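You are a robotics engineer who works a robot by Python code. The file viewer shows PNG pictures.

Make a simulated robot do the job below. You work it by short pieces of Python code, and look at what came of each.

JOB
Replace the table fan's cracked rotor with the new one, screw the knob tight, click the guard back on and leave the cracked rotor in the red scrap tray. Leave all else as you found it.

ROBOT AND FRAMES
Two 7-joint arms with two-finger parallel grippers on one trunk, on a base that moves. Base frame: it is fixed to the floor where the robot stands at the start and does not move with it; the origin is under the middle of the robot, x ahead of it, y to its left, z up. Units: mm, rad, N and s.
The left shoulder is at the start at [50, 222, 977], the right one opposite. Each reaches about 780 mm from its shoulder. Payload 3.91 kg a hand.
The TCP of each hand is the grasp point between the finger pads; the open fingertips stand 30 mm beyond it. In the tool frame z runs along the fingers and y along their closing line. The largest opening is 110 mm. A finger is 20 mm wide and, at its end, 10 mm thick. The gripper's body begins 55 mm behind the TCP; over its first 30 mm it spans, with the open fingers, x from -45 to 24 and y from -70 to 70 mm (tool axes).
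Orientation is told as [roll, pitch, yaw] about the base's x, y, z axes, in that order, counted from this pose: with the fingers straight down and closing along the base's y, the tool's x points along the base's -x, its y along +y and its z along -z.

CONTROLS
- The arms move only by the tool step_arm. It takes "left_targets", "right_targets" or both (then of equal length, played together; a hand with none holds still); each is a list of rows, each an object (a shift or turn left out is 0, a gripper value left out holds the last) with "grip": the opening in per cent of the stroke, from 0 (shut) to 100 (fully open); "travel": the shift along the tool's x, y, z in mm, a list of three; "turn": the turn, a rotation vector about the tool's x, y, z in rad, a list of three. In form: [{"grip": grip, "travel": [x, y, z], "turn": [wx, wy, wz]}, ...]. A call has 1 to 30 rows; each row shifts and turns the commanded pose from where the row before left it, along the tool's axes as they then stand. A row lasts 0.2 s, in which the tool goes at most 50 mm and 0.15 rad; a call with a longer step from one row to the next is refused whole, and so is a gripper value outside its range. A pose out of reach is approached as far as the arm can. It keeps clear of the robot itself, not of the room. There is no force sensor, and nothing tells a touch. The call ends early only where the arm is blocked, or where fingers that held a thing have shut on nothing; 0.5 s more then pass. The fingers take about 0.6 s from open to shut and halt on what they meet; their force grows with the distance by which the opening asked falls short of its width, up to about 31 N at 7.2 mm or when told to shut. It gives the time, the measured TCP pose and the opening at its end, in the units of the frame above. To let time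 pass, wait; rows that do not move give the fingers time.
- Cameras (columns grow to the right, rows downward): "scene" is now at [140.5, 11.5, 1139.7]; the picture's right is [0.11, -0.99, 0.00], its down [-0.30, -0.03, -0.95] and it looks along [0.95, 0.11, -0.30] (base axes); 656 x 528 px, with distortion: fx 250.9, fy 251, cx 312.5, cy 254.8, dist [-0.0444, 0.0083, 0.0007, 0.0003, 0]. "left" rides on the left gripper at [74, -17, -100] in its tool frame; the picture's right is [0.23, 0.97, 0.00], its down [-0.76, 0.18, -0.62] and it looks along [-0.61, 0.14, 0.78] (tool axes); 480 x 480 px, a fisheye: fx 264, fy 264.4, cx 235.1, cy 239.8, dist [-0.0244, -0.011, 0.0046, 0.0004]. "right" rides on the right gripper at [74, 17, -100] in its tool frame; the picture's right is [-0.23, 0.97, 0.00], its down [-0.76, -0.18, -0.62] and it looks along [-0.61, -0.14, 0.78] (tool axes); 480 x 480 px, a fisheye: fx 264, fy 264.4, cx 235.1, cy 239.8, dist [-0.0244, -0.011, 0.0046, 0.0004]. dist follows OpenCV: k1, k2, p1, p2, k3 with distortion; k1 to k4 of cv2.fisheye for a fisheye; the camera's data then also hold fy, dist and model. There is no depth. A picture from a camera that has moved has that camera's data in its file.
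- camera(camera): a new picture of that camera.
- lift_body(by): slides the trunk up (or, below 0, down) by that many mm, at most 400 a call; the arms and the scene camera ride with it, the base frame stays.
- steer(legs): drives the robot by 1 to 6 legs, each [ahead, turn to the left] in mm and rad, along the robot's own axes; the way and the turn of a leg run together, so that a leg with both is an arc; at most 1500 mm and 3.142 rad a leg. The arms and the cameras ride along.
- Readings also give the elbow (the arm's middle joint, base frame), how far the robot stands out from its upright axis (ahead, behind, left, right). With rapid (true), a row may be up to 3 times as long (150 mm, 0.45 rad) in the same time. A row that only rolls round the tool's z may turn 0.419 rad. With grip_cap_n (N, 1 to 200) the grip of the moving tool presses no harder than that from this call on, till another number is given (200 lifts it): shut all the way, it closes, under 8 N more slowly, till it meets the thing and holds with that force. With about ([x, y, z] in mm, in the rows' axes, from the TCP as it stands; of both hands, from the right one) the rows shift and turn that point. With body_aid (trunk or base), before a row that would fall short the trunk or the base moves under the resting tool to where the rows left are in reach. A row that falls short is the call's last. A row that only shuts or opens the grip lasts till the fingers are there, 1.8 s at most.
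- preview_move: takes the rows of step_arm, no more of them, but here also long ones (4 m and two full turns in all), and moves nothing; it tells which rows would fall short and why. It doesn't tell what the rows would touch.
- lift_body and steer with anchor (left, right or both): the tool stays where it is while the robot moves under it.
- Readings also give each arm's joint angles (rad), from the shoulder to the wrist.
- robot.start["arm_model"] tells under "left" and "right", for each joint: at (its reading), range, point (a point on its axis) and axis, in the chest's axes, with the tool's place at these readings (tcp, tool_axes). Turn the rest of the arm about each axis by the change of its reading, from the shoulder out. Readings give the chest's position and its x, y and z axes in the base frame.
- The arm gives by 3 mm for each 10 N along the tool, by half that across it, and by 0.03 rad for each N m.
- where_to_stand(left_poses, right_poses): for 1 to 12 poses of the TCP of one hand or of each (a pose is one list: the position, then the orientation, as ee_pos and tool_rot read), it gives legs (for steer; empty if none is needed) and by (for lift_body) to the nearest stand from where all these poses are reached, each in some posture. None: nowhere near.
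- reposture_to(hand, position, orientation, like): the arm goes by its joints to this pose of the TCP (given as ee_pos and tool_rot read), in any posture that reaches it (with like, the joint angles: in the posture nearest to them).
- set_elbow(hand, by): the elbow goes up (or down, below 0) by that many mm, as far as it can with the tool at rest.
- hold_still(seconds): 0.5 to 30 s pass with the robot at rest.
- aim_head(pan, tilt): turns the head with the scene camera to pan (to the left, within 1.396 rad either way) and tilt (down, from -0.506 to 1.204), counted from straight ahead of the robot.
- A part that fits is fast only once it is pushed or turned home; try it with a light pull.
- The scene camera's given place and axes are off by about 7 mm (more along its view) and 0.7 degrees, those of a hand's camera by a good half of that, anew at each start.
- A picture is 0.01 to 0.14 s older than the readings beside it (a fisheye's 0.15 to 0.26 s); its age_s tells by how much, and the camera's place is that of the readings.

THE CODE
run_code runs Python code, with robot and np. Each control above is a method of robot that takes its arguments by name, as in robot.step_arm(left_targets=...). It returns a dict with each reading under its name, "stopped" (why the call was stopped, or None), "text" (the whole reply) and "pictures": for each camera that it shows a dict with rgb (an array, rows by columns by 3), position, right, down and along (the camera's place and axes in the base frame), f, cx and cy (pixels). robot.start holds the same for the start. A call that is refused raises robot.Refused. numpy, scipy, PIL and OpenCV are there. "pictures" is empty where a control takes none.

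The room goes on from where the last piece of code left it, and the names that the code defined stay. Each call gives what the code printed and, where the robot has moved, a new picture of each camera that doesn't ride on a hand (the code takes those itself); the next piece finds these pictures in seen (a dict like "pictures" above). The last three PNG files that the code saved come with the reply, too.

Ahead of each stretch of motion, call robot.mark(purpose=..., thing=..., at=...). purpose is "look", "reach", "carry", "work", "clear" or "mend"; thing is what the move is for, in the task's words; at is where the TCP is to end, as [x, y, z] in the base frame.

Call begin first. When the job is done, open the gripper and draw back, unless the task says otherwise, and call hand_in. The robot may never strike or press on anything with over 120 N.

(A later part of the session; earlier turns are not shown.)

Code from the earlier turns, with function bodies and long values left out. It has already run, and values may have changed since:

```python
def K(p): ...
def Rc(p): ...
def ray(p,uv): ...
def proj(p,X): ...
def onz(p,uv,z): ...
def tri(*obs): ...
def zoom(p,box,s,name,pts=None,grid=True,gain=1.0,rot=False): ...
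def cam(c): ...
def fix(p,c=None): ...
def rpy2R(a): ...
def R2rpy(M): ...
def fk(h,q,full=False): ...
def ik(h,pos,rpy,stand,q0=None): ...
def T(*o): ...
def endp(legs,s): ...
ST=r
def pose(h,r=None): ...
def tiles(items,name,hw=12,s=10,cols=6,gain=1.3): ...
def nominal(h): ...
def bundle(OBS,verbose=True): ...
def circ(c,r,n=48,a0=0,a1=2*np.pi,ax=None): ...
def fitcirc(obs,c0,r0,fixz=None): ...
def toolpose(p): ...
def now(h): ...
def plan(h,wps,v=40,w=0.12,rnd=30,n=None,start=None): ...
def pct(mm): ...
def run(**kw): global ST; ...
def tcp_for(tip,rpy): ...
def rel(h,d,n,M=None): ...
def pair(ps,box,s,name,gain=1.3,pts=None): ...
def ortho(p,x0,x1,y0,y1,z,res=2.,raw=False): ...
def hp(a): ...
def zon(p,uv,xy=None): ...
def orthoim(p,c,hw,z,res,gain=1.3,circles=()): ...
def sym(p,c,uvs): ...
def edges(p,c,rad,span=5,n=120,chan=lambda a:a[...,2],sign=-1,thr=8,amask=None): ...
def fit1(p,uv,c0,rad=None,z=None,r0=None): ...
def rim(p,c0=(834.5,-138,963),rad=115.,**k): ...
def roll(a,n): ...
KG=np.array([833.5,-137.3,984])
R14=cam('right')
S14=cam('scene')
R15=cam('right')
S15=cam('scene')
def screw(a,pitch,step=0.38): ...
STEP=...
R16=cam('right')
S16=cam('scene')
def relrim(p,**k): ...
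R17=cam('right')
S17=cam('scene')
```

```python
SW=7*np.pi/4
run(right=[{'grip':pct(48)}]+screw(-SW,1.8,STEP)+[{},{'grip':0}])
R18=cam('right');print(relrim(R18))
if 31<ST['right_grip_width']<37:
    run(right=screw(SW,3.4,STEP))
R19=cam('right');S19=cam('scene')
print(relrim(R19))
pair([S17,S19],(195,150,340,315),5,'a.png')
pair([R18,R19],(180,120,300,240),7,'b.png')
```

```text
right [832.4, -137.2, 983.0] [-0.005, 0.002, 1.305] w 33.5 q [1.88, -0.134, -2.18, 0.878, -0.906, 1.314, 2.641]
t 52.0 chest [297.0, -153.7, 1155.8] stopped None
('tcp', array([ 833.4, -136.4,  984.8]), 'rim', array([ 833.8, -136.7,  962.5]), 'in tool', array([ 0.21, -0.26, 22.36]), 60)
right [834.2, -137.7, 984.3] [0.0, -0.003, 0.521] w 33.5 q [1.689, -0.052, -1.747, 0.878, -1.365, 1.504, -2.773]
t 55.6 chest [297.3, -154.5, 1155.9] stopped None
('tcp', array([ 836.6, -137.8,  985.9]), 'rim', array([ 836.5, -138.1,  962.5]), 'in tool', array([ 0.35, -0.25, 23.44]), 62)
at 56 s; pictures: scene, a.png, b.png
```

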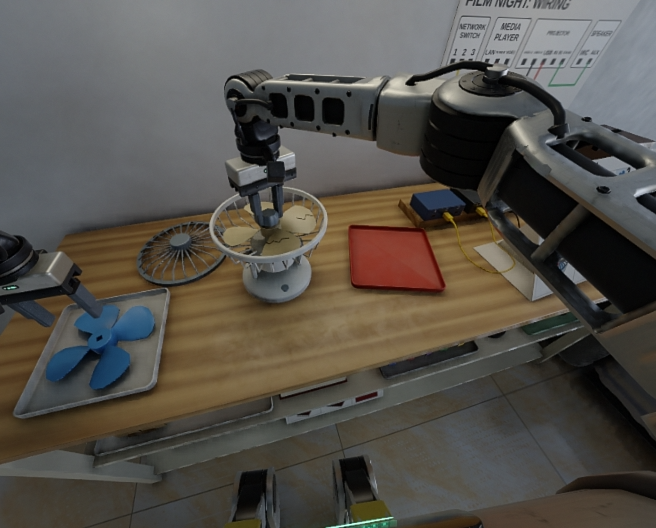

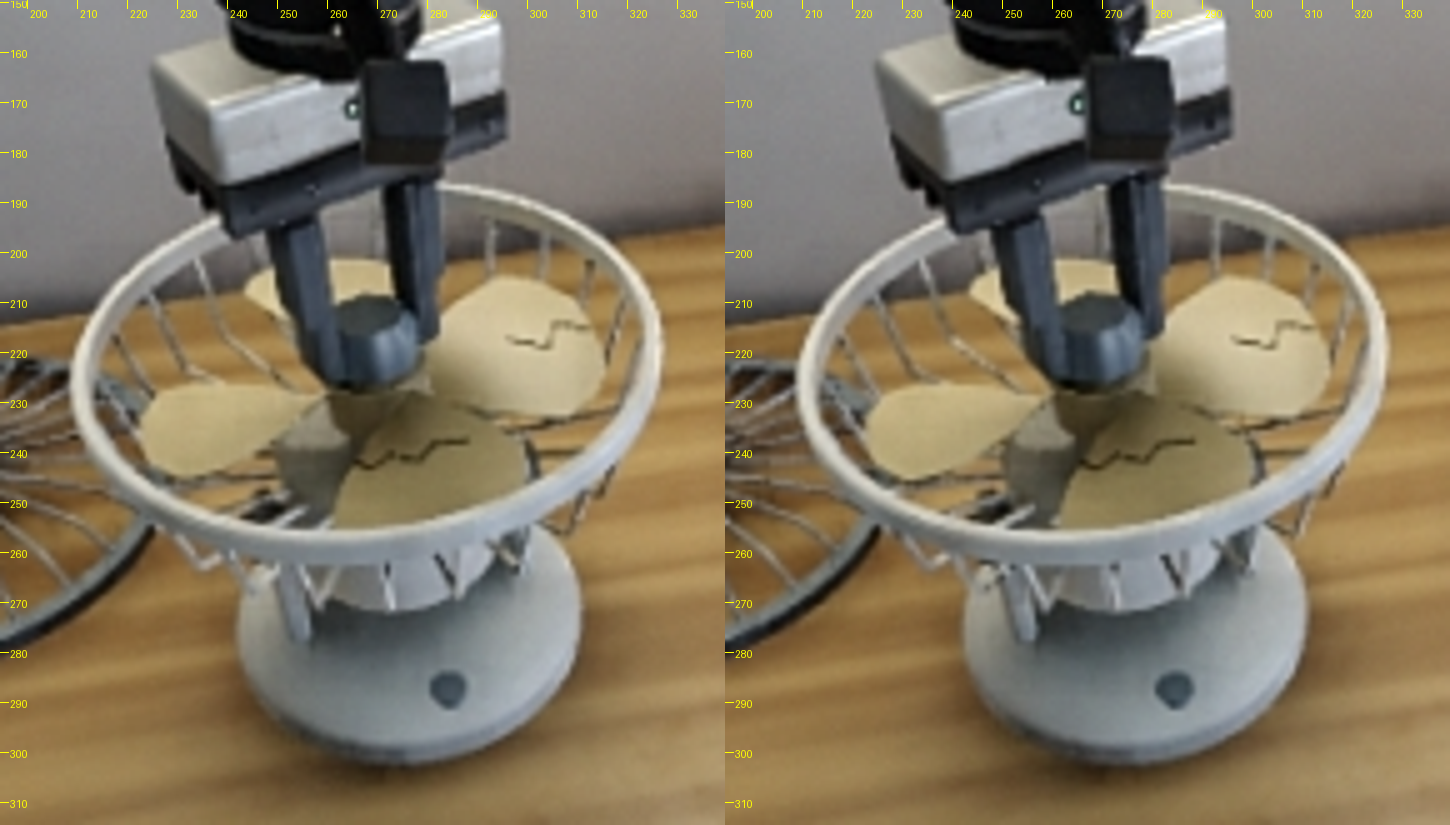

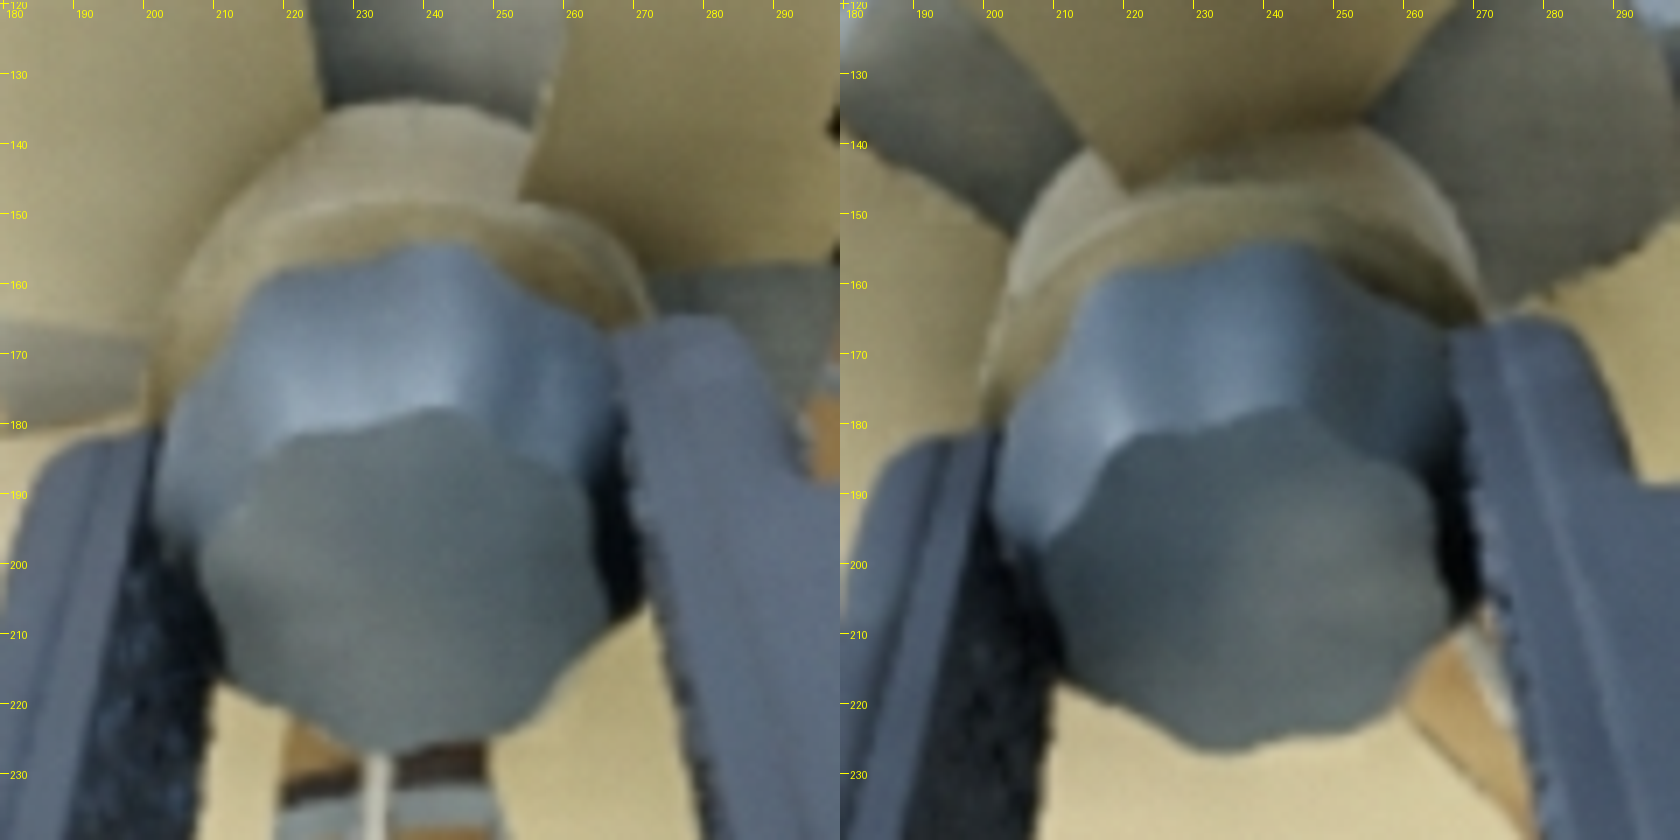

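```python
run(right=[{'grip':pct(48)}]+screw(-SW,2.4,STEP)+[{},{'grip':0}])
R20=cam('right');print(relrim(R20))
if 31<ST['right_grip_width']<37:
    run(right=screw(SW,3.4,STEP))
R21=cam('right');S21=cam('scene')
print(relrim(R21))
pair([S19,S21],(195,150,340,315),5,'a.png')
pair([R20,R21],(180,120,300,240),7,'b.png')
```

```text
right [833.4, -137.9, 984.0] [-0.006, 0.004, 1.304] w 33.5 q [1.885, -0.138, -2.194, 0.876, -0.89, 1.312, 2.634]
t 60.4 chest [295.8, -154.3, 1156.0] stopped None
('tcp', array([ 834.4, -137.5,  985.4]), 'rim', array([ 834.8, -137.4,  962. ]), 'in tool', array([-0.28, -0.19, 23.36]), 61)
right [834.1, -138.2, 983.8] [0.0, -0.001, 0.518] w 33.3 q [1.686, -0.054, -1.737, 0.874, -1.374, 1.515, -2.772]
t 64.0 chest [295.5, -154.6, 1157.9] stopped None
('tcp', array([ 835.9, -137.4,  987.5]), 'rim', array([ 836.3, -137.2,  963. ]), 'in tool', array([-0.41, -0.07, 24.44]), 63)
at 64 s; pictures: scene, a.png, b.png
```

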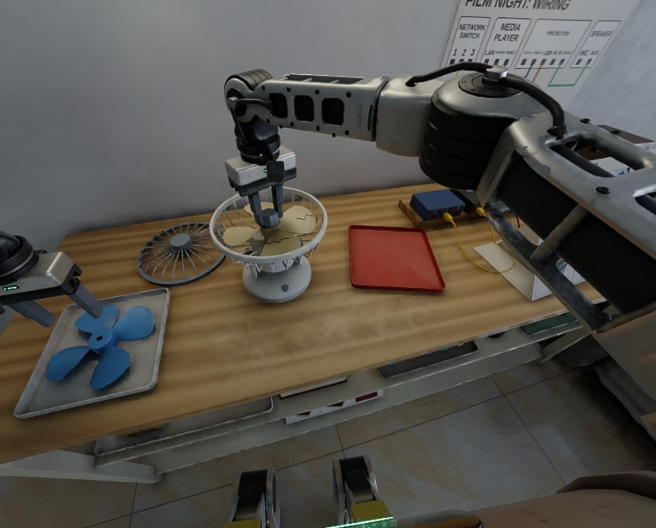

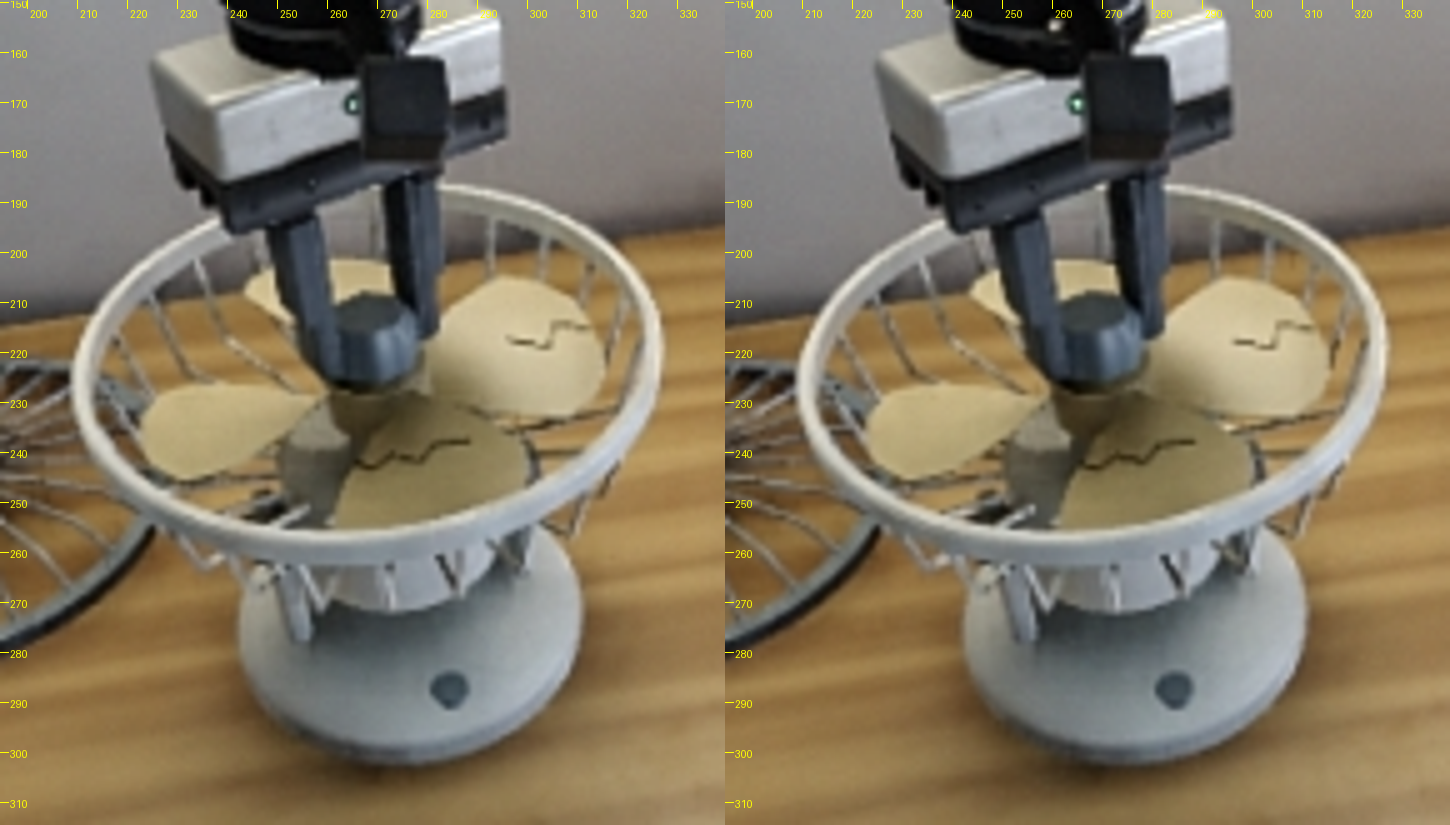

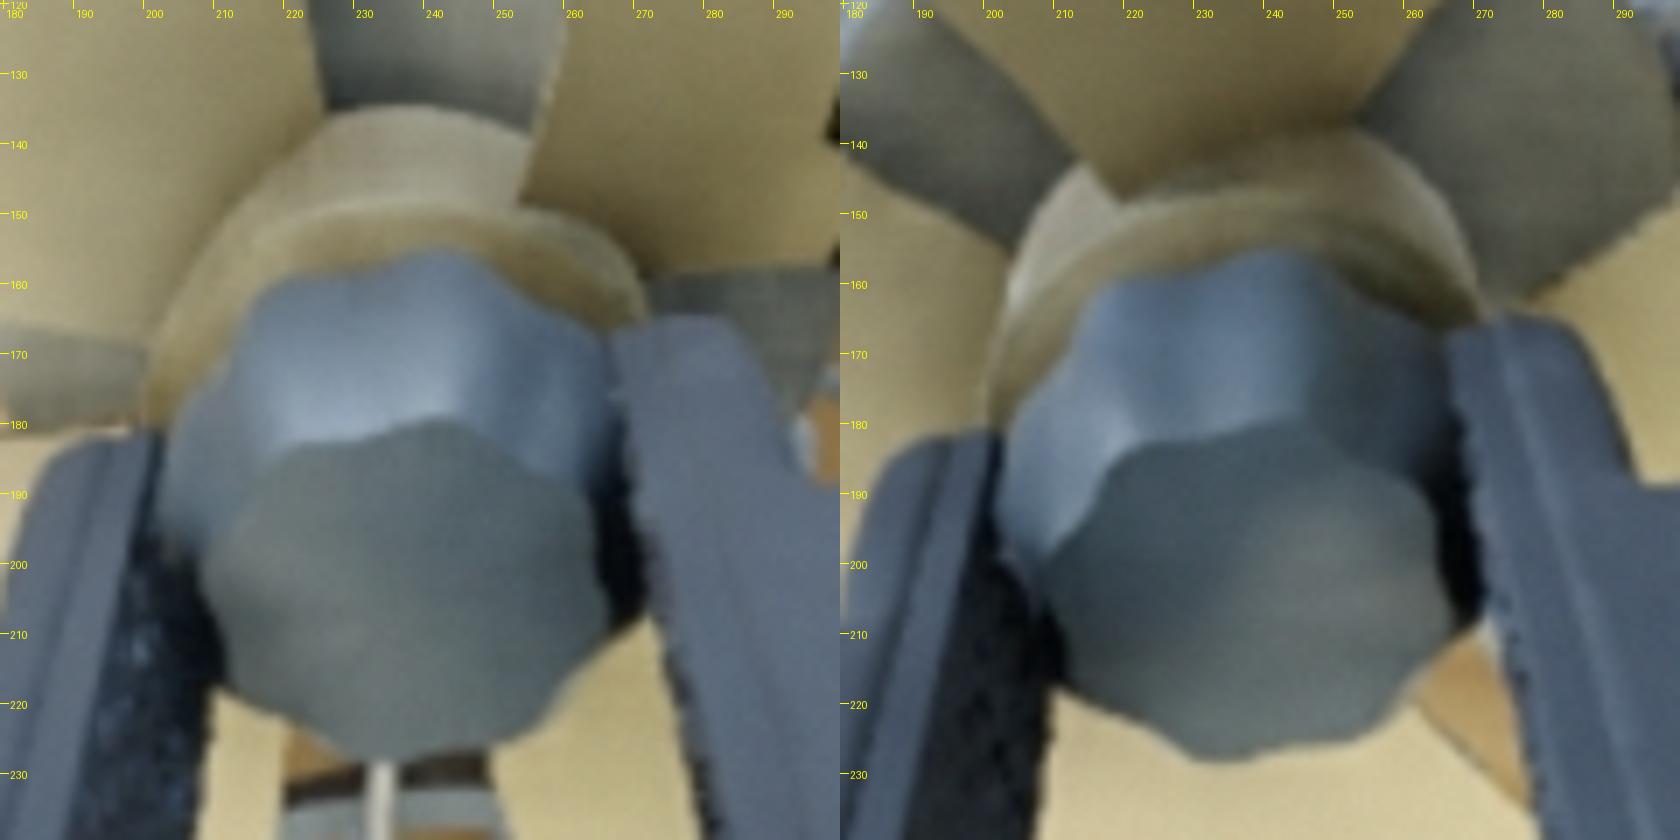

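```python
run(right=[{'grip':pct(48)}]+screw(-SW,2.2,STEP)+[{},{'grip':0}])
R22=cam('right');print(relrim(R22))
if 31<ST['right_grip_width']<37:
    run(right=screw(SW,3.4,STEP))
R23=cam('right');S23=cam('scene')
print(relrim(R23))
pair([S21,S23],(195,150,340,315),5,'a.png')
pair([R22,R23],(180,120,300,240),7,'b.png')
```

```text
right [834.1, -139.7, 985.9] [-0.003, 0.006, 1.3] w 33.3 q [1.88, -0.133, -2.171, 0.874, -0.913, 1.326, 2.644]
t 68.6 chest [297.4, -152.9, 1156.1] stopped None
('tcp', array([ 833.9, -137.3,  988.5]), 'rim', array([ 834.4, -137.2,  963. ]), 'in tool', array([-0.38, -0.34, 25.47]), 62)
right [834.0, -138.4, 987.5] [-0.002, -0.002, 0.523] w 33.3 q [1.705, -0.054, -1.763, 0.88, -1.342, 1.504, -2.773]
t 72.4 chest [297.9, -153.0, 1156.1] stopped None
('tcp', array([ 834.6, -137.8,  989.5]), 'rim', array([ 835.4, -137.8,  963. ]), 'in tool', array([-0.66, -0.34, 26.51]), 62)
at 72 s; pictures: scene, a.png, b.png
```

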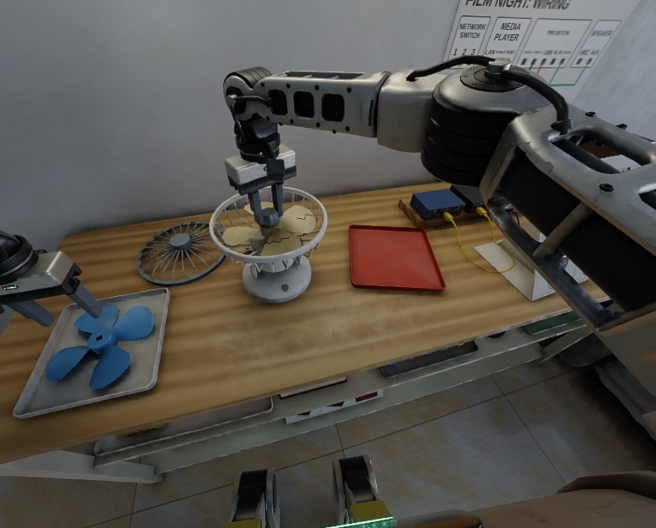

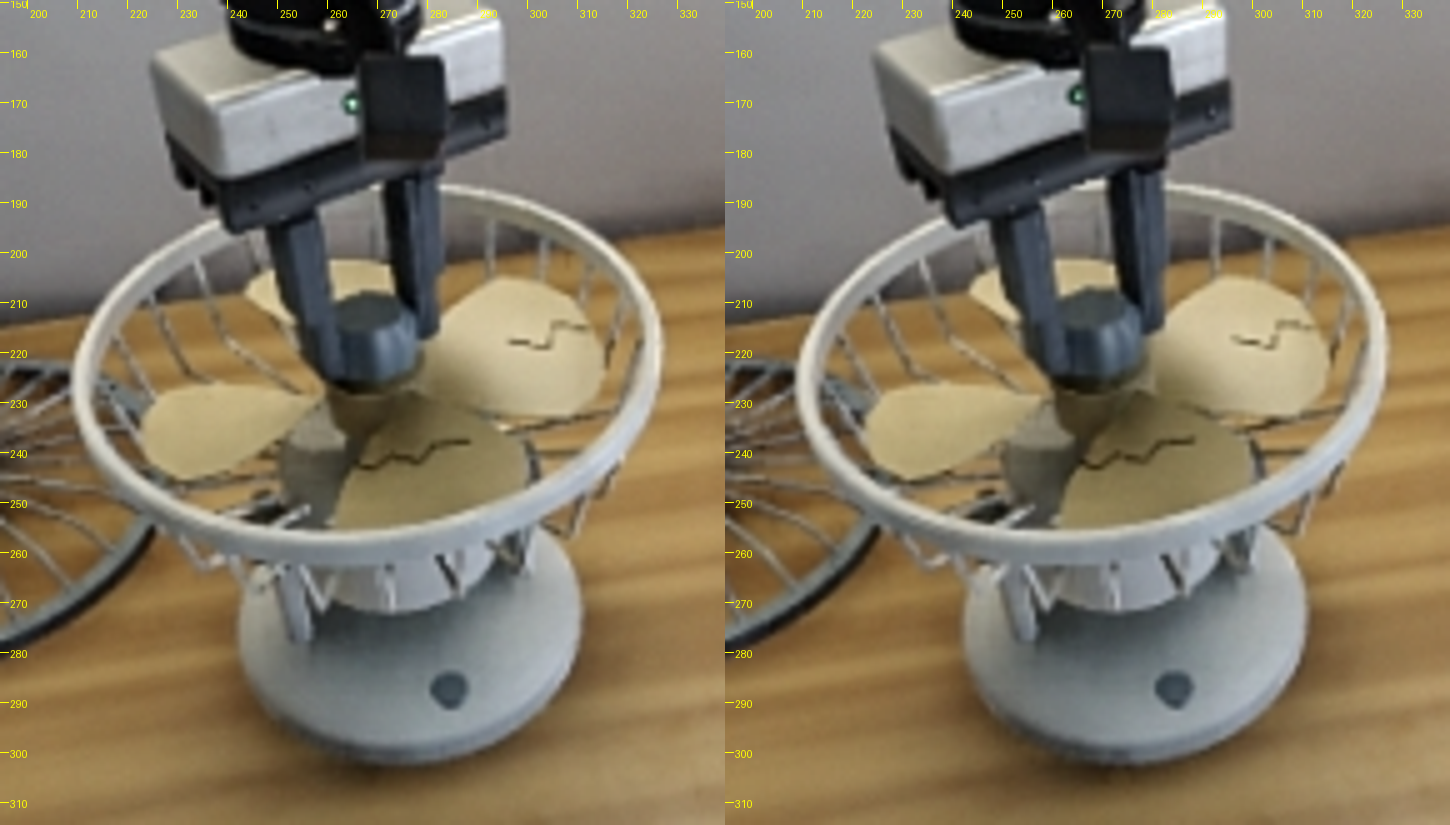

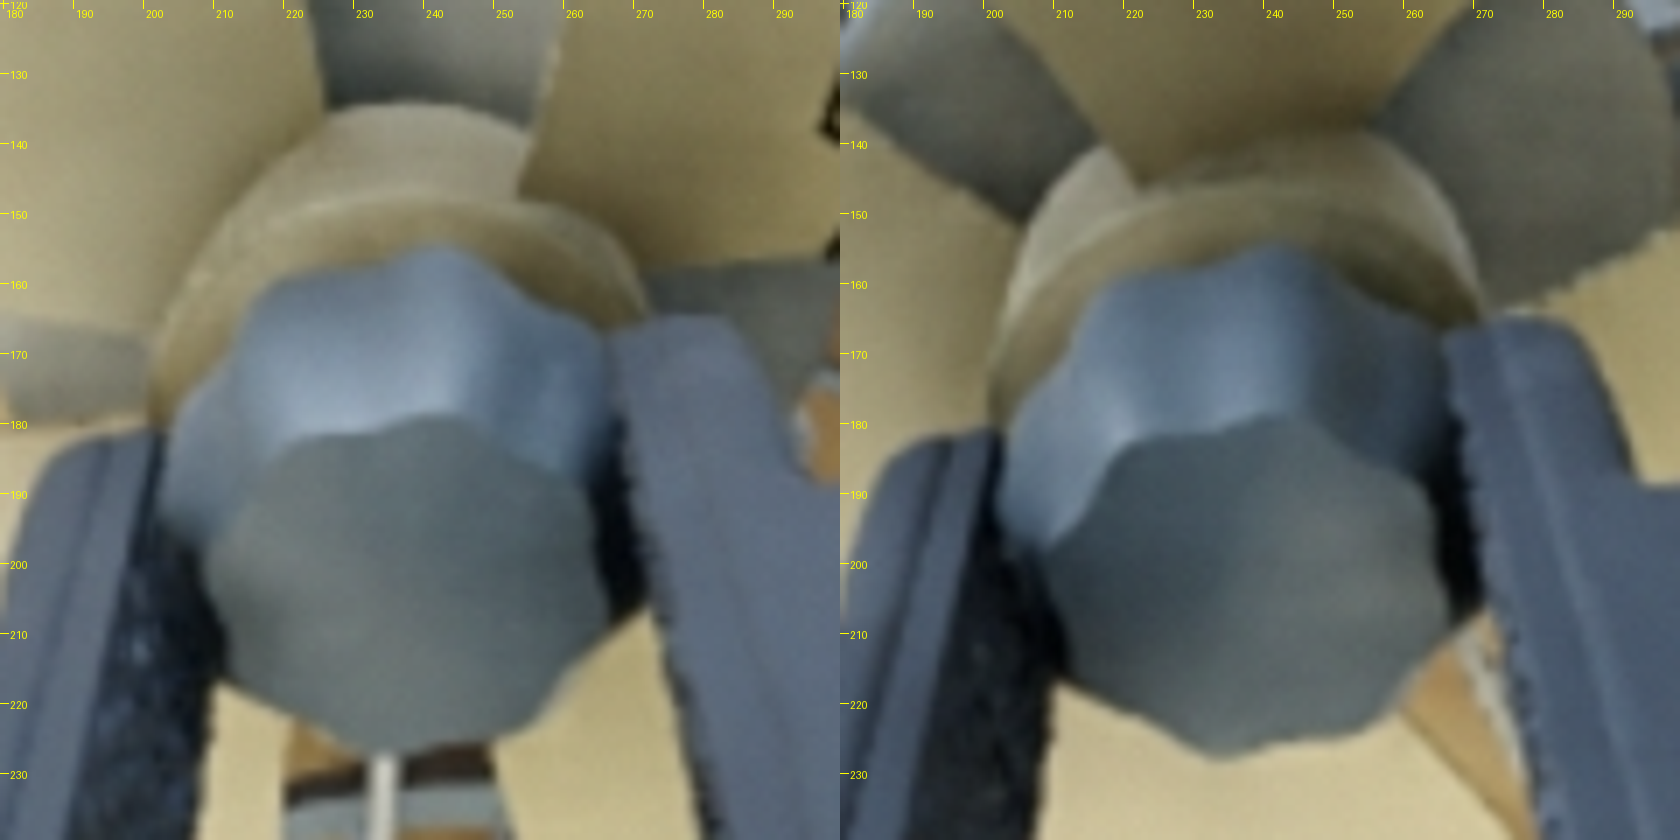

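```python
run(right=[{'grip':pct(48)}]+screw(-SW,3.0,STEP)+[{},{'grip':0}])
R24=cam('right');print(relrim(R24))
if 31<ST['right_grip_width']<37:
    run(right=screw(SW,3.4,STEP))
R25=cam('right');S25=cam('scene')
print(relrim(R25))
pair([S23,S25],(195,150,340,315),5,'a.png')
pair([R24,R25],(180,120,300,240),7,'b.png')
```

```text
right [833.6, -138.1, 986.6] [-0.003, 0.007, 1.307] w 33.3 q [1.871, -0.131, -2.155, 0.867, -0.93, 1.335, 2.639]
t 77.1 chest [297.2, -153.0, 1155.8] stopped None
('tcp', array([ 834. , -137.5,  987.9]), 'rim', array([ 834.4, -137.6,  962.7]), 'in tool', array([-0.24, -0.27, 25.15]), 63)
right [832.5, -137.6, 988.6] [-0.006, -0.004, 0.523] w 33.3 q [1.698, -0.052, -1.74, 0.88, -1.367, 1.517, -2.77]
t 80.7 chest [296.1, -153.8, 1156.8] stopped None
('tcp', array([ 833.7, -137.7,  991.2]), 'rim', array([ 834.9, -138.3,  963.2]), 'in tool', array([-0.61, -0.9 , 27.92]), 64)
at 81 s; pictures: scene, a.png, b.png
```

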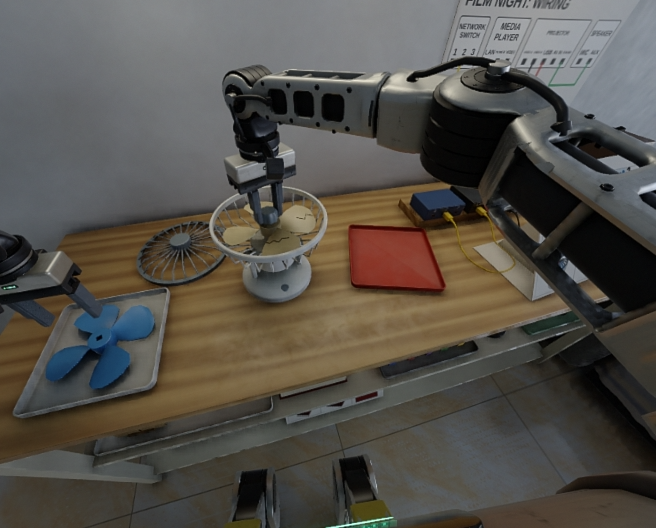

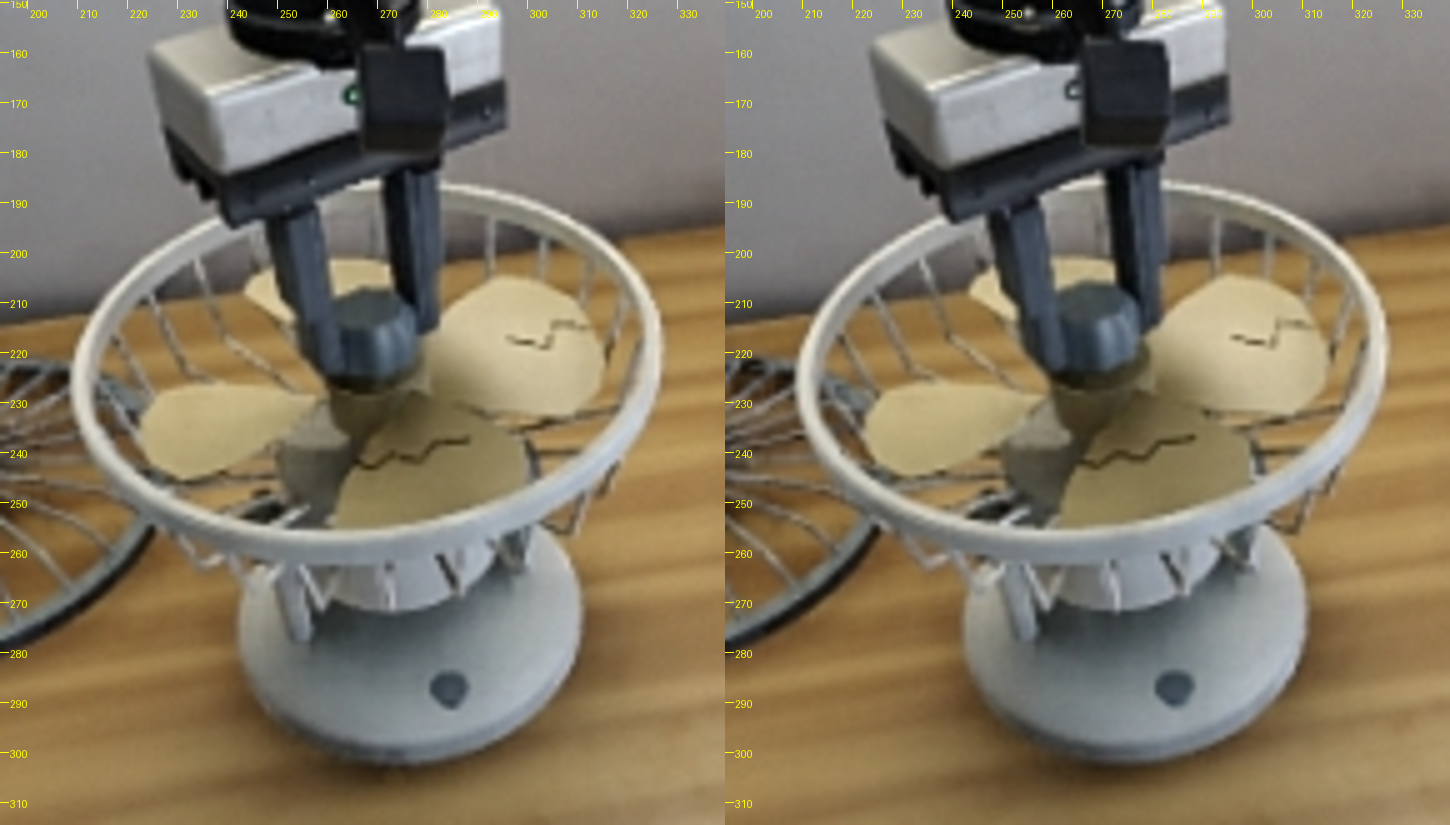

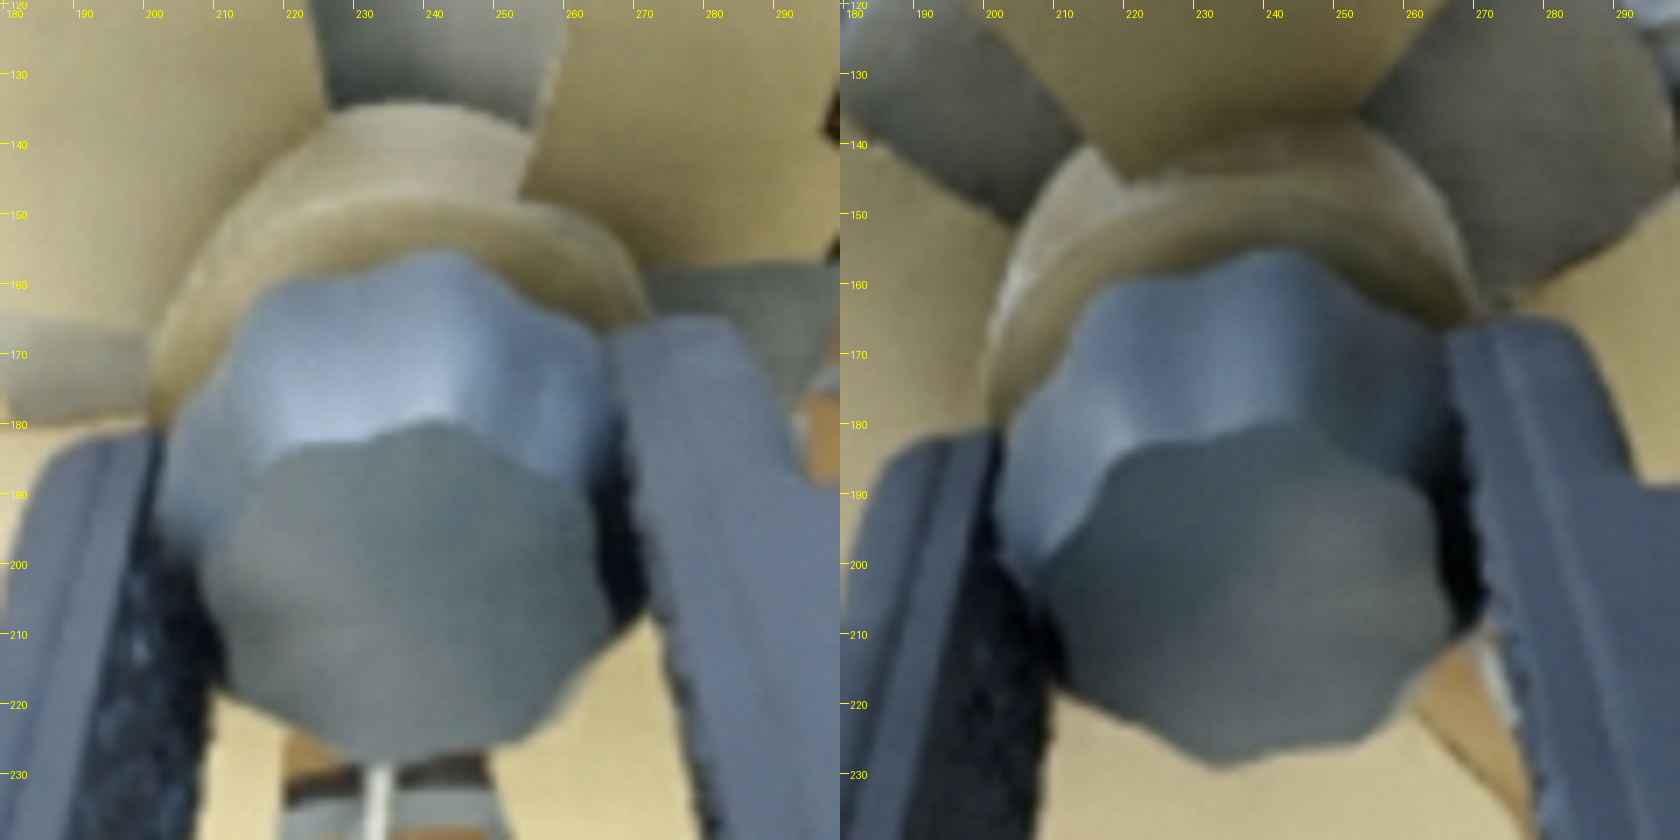

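```python
c24=rim(R24)[0]
for z in (944,946,948,950): print(z,[round(float(np.linalg.norm(onz(fix(R24),uv,z+c24[2]-963)[:2]-c24[:2])),1) for uv in [(238,148.3),(220,153.5),(259,153.5)]])
KP=np.array([670,-300,816.])
robot.mark(purpose='carry',thing='knob',at=list(KP))
run(right=plan('right',[((834,-137.7,1022),None)],v=20))
R26=cam('right');S26=cam('scene');c=rim(R26);print(relrim(R26))
if abs(c[0][2]-963)<3 and c[2]>30:
    run(right=plan('right',[((834,-137.7,1045),None),((670,-300,1045),(0,0,0.3)),(KP+[0,0,10],(0,0,0.3))],v=38,rnd=25))
R27=cam('right');S27=cam('scene');print(toolpose(R27)[0])
pair([S26,S27],(235,175,305,255),11,'a.png')
pair([R26,R27],(150,90,330,250),4.5,'b.png')
u=proj(fix(S27),KP-[0,0,20]).astype(int)
zoom(S27,(u[0]-40,u[1]-40,u[0]+40,u[1]+30),11,'c.png',gain=1.3)
```

```text
944 [18.9, 18.6, 20.0]
946 [19.6, 19.2, 20.5]
948 [20.3, 19.7, 21.0]
950 [21.0, 20.3, 21.5]
right [834.6, -138.5, 1020.1] [-0.004, -0.003, 0.516] w 33.3 q [1.747, -0.061, -1.714, 0.852, -1.344, 1.569, -2.78]
t 81.8 chest [296.1, -153.8, 1156.8] stopped None
('tcp', array([ 835.8, -137.2, 1021.7]), 'rim', array([ 835.8, -137.6,  966. ]), 'in tool', array([ 0.52,  0.02, 55.72]), 74)
right [668.9, -303.4, 824.3] [0.007, 0.007, 0.308] w 33.3 q [1.518, 0.658, -2.004, 1.936, -1.782, 1.155, -2.142]
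t 85.3 chest [296.1, -153.8, 1157.2] stopped None
[ 669.218 -301.338  827.526]
at 85 s; pictures: scene, a.png, b.png, c.png
```

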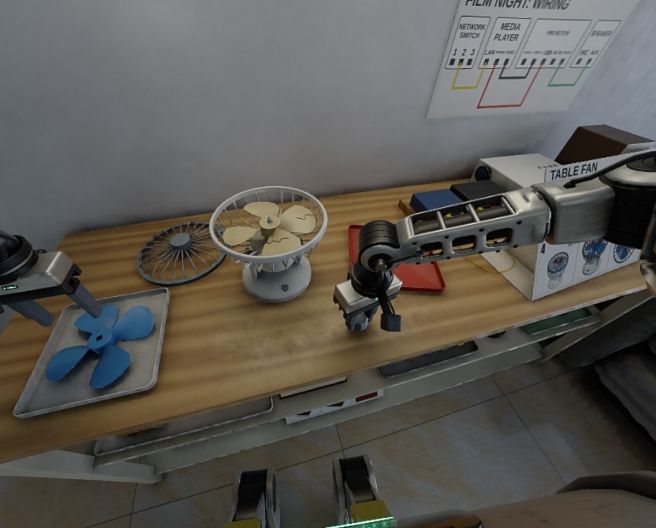

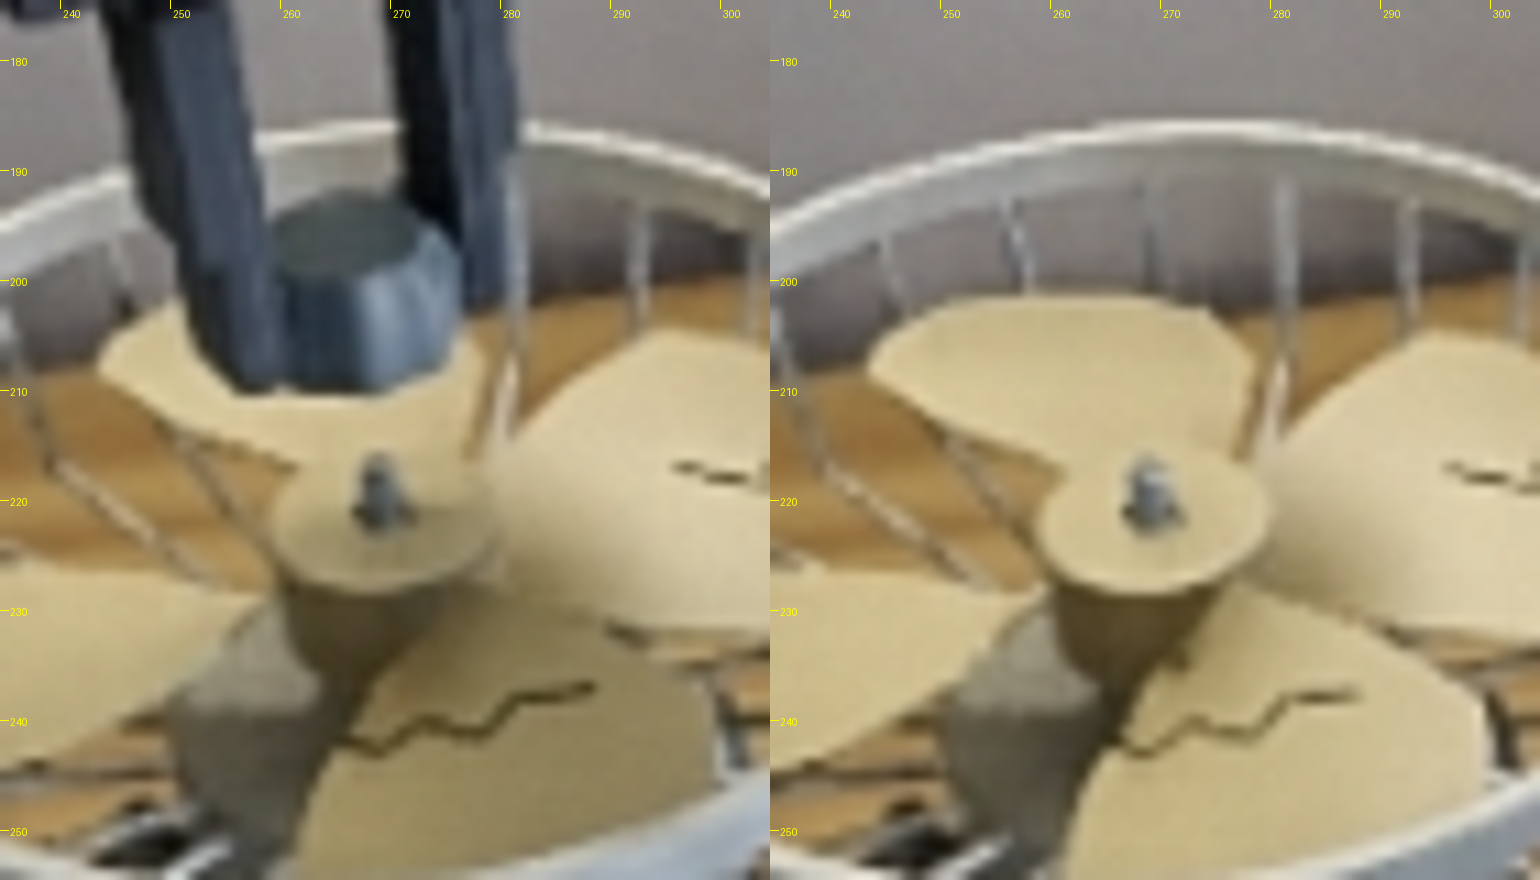

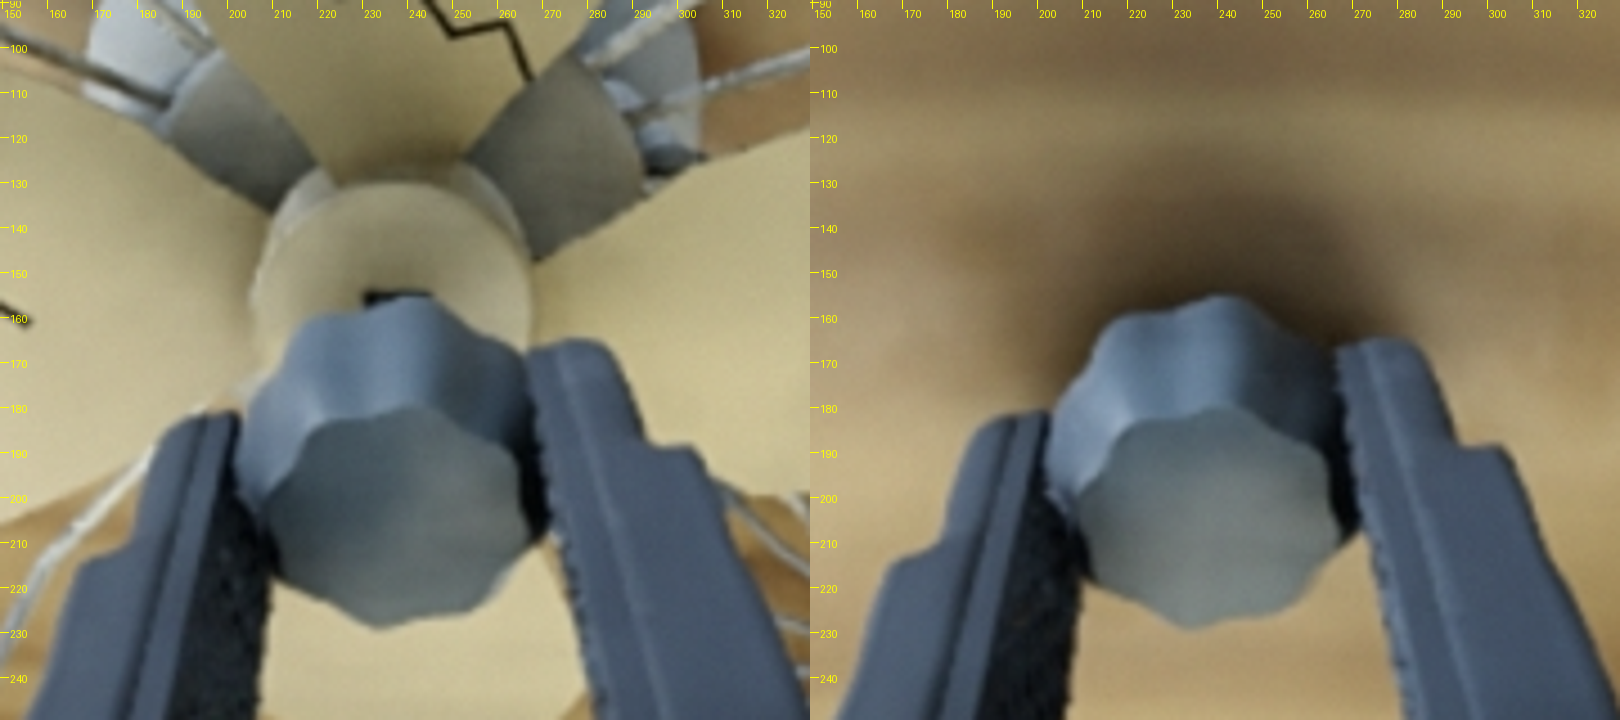

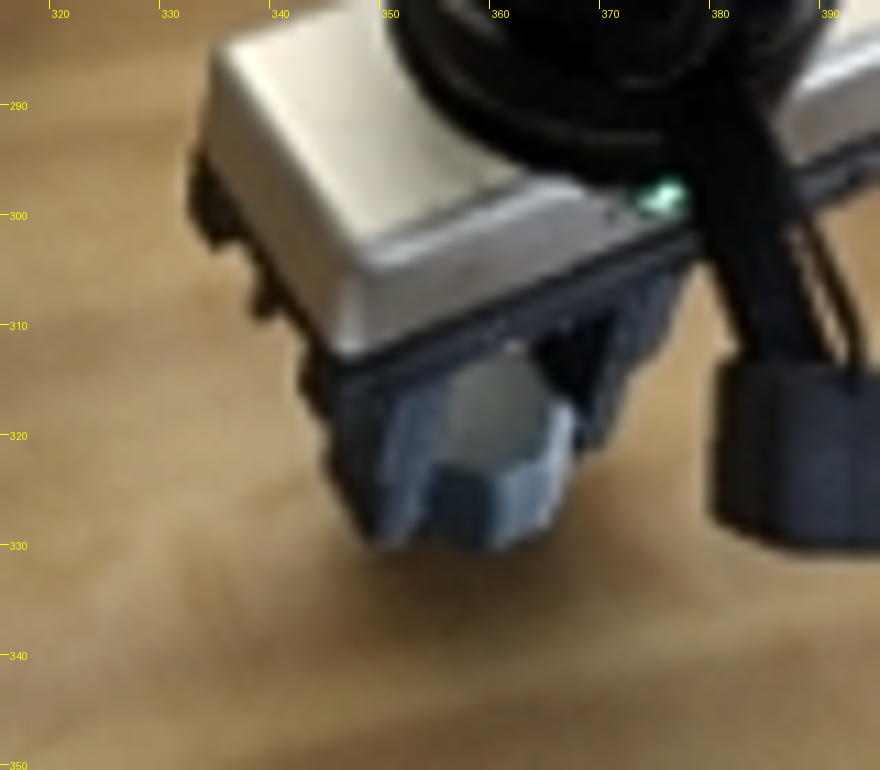

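```python
run(right=rel('right',(0,0,-12),4))
R28=cam('right');S28=cam('scene');print(toolpose(R28)[0])
pair([R27,R28],(150,90,330,250),4.5,'b.png')
pair([S27,S28],(320,285,400,355),10,'a.png')
c=rim(R26)[0];zoom(R26,(40,0,440,300),3,'c.png',pts=proj(fix(R26),circ(c,115,90)))
```

```text
right [667.5, -303.0, 812.8] [0.005, 0.007, 0.308] w 33.3 q [1.491, 0.646, -2.012, 1.918, -1.806, 1.138, -2.136]
t 86.4 chest [296.1, -153.8, 1157.2] stopped None
[ 668.111 -300.506  815.023]
at 86 s; pictures: scene, b.png, a.png, c.png
```

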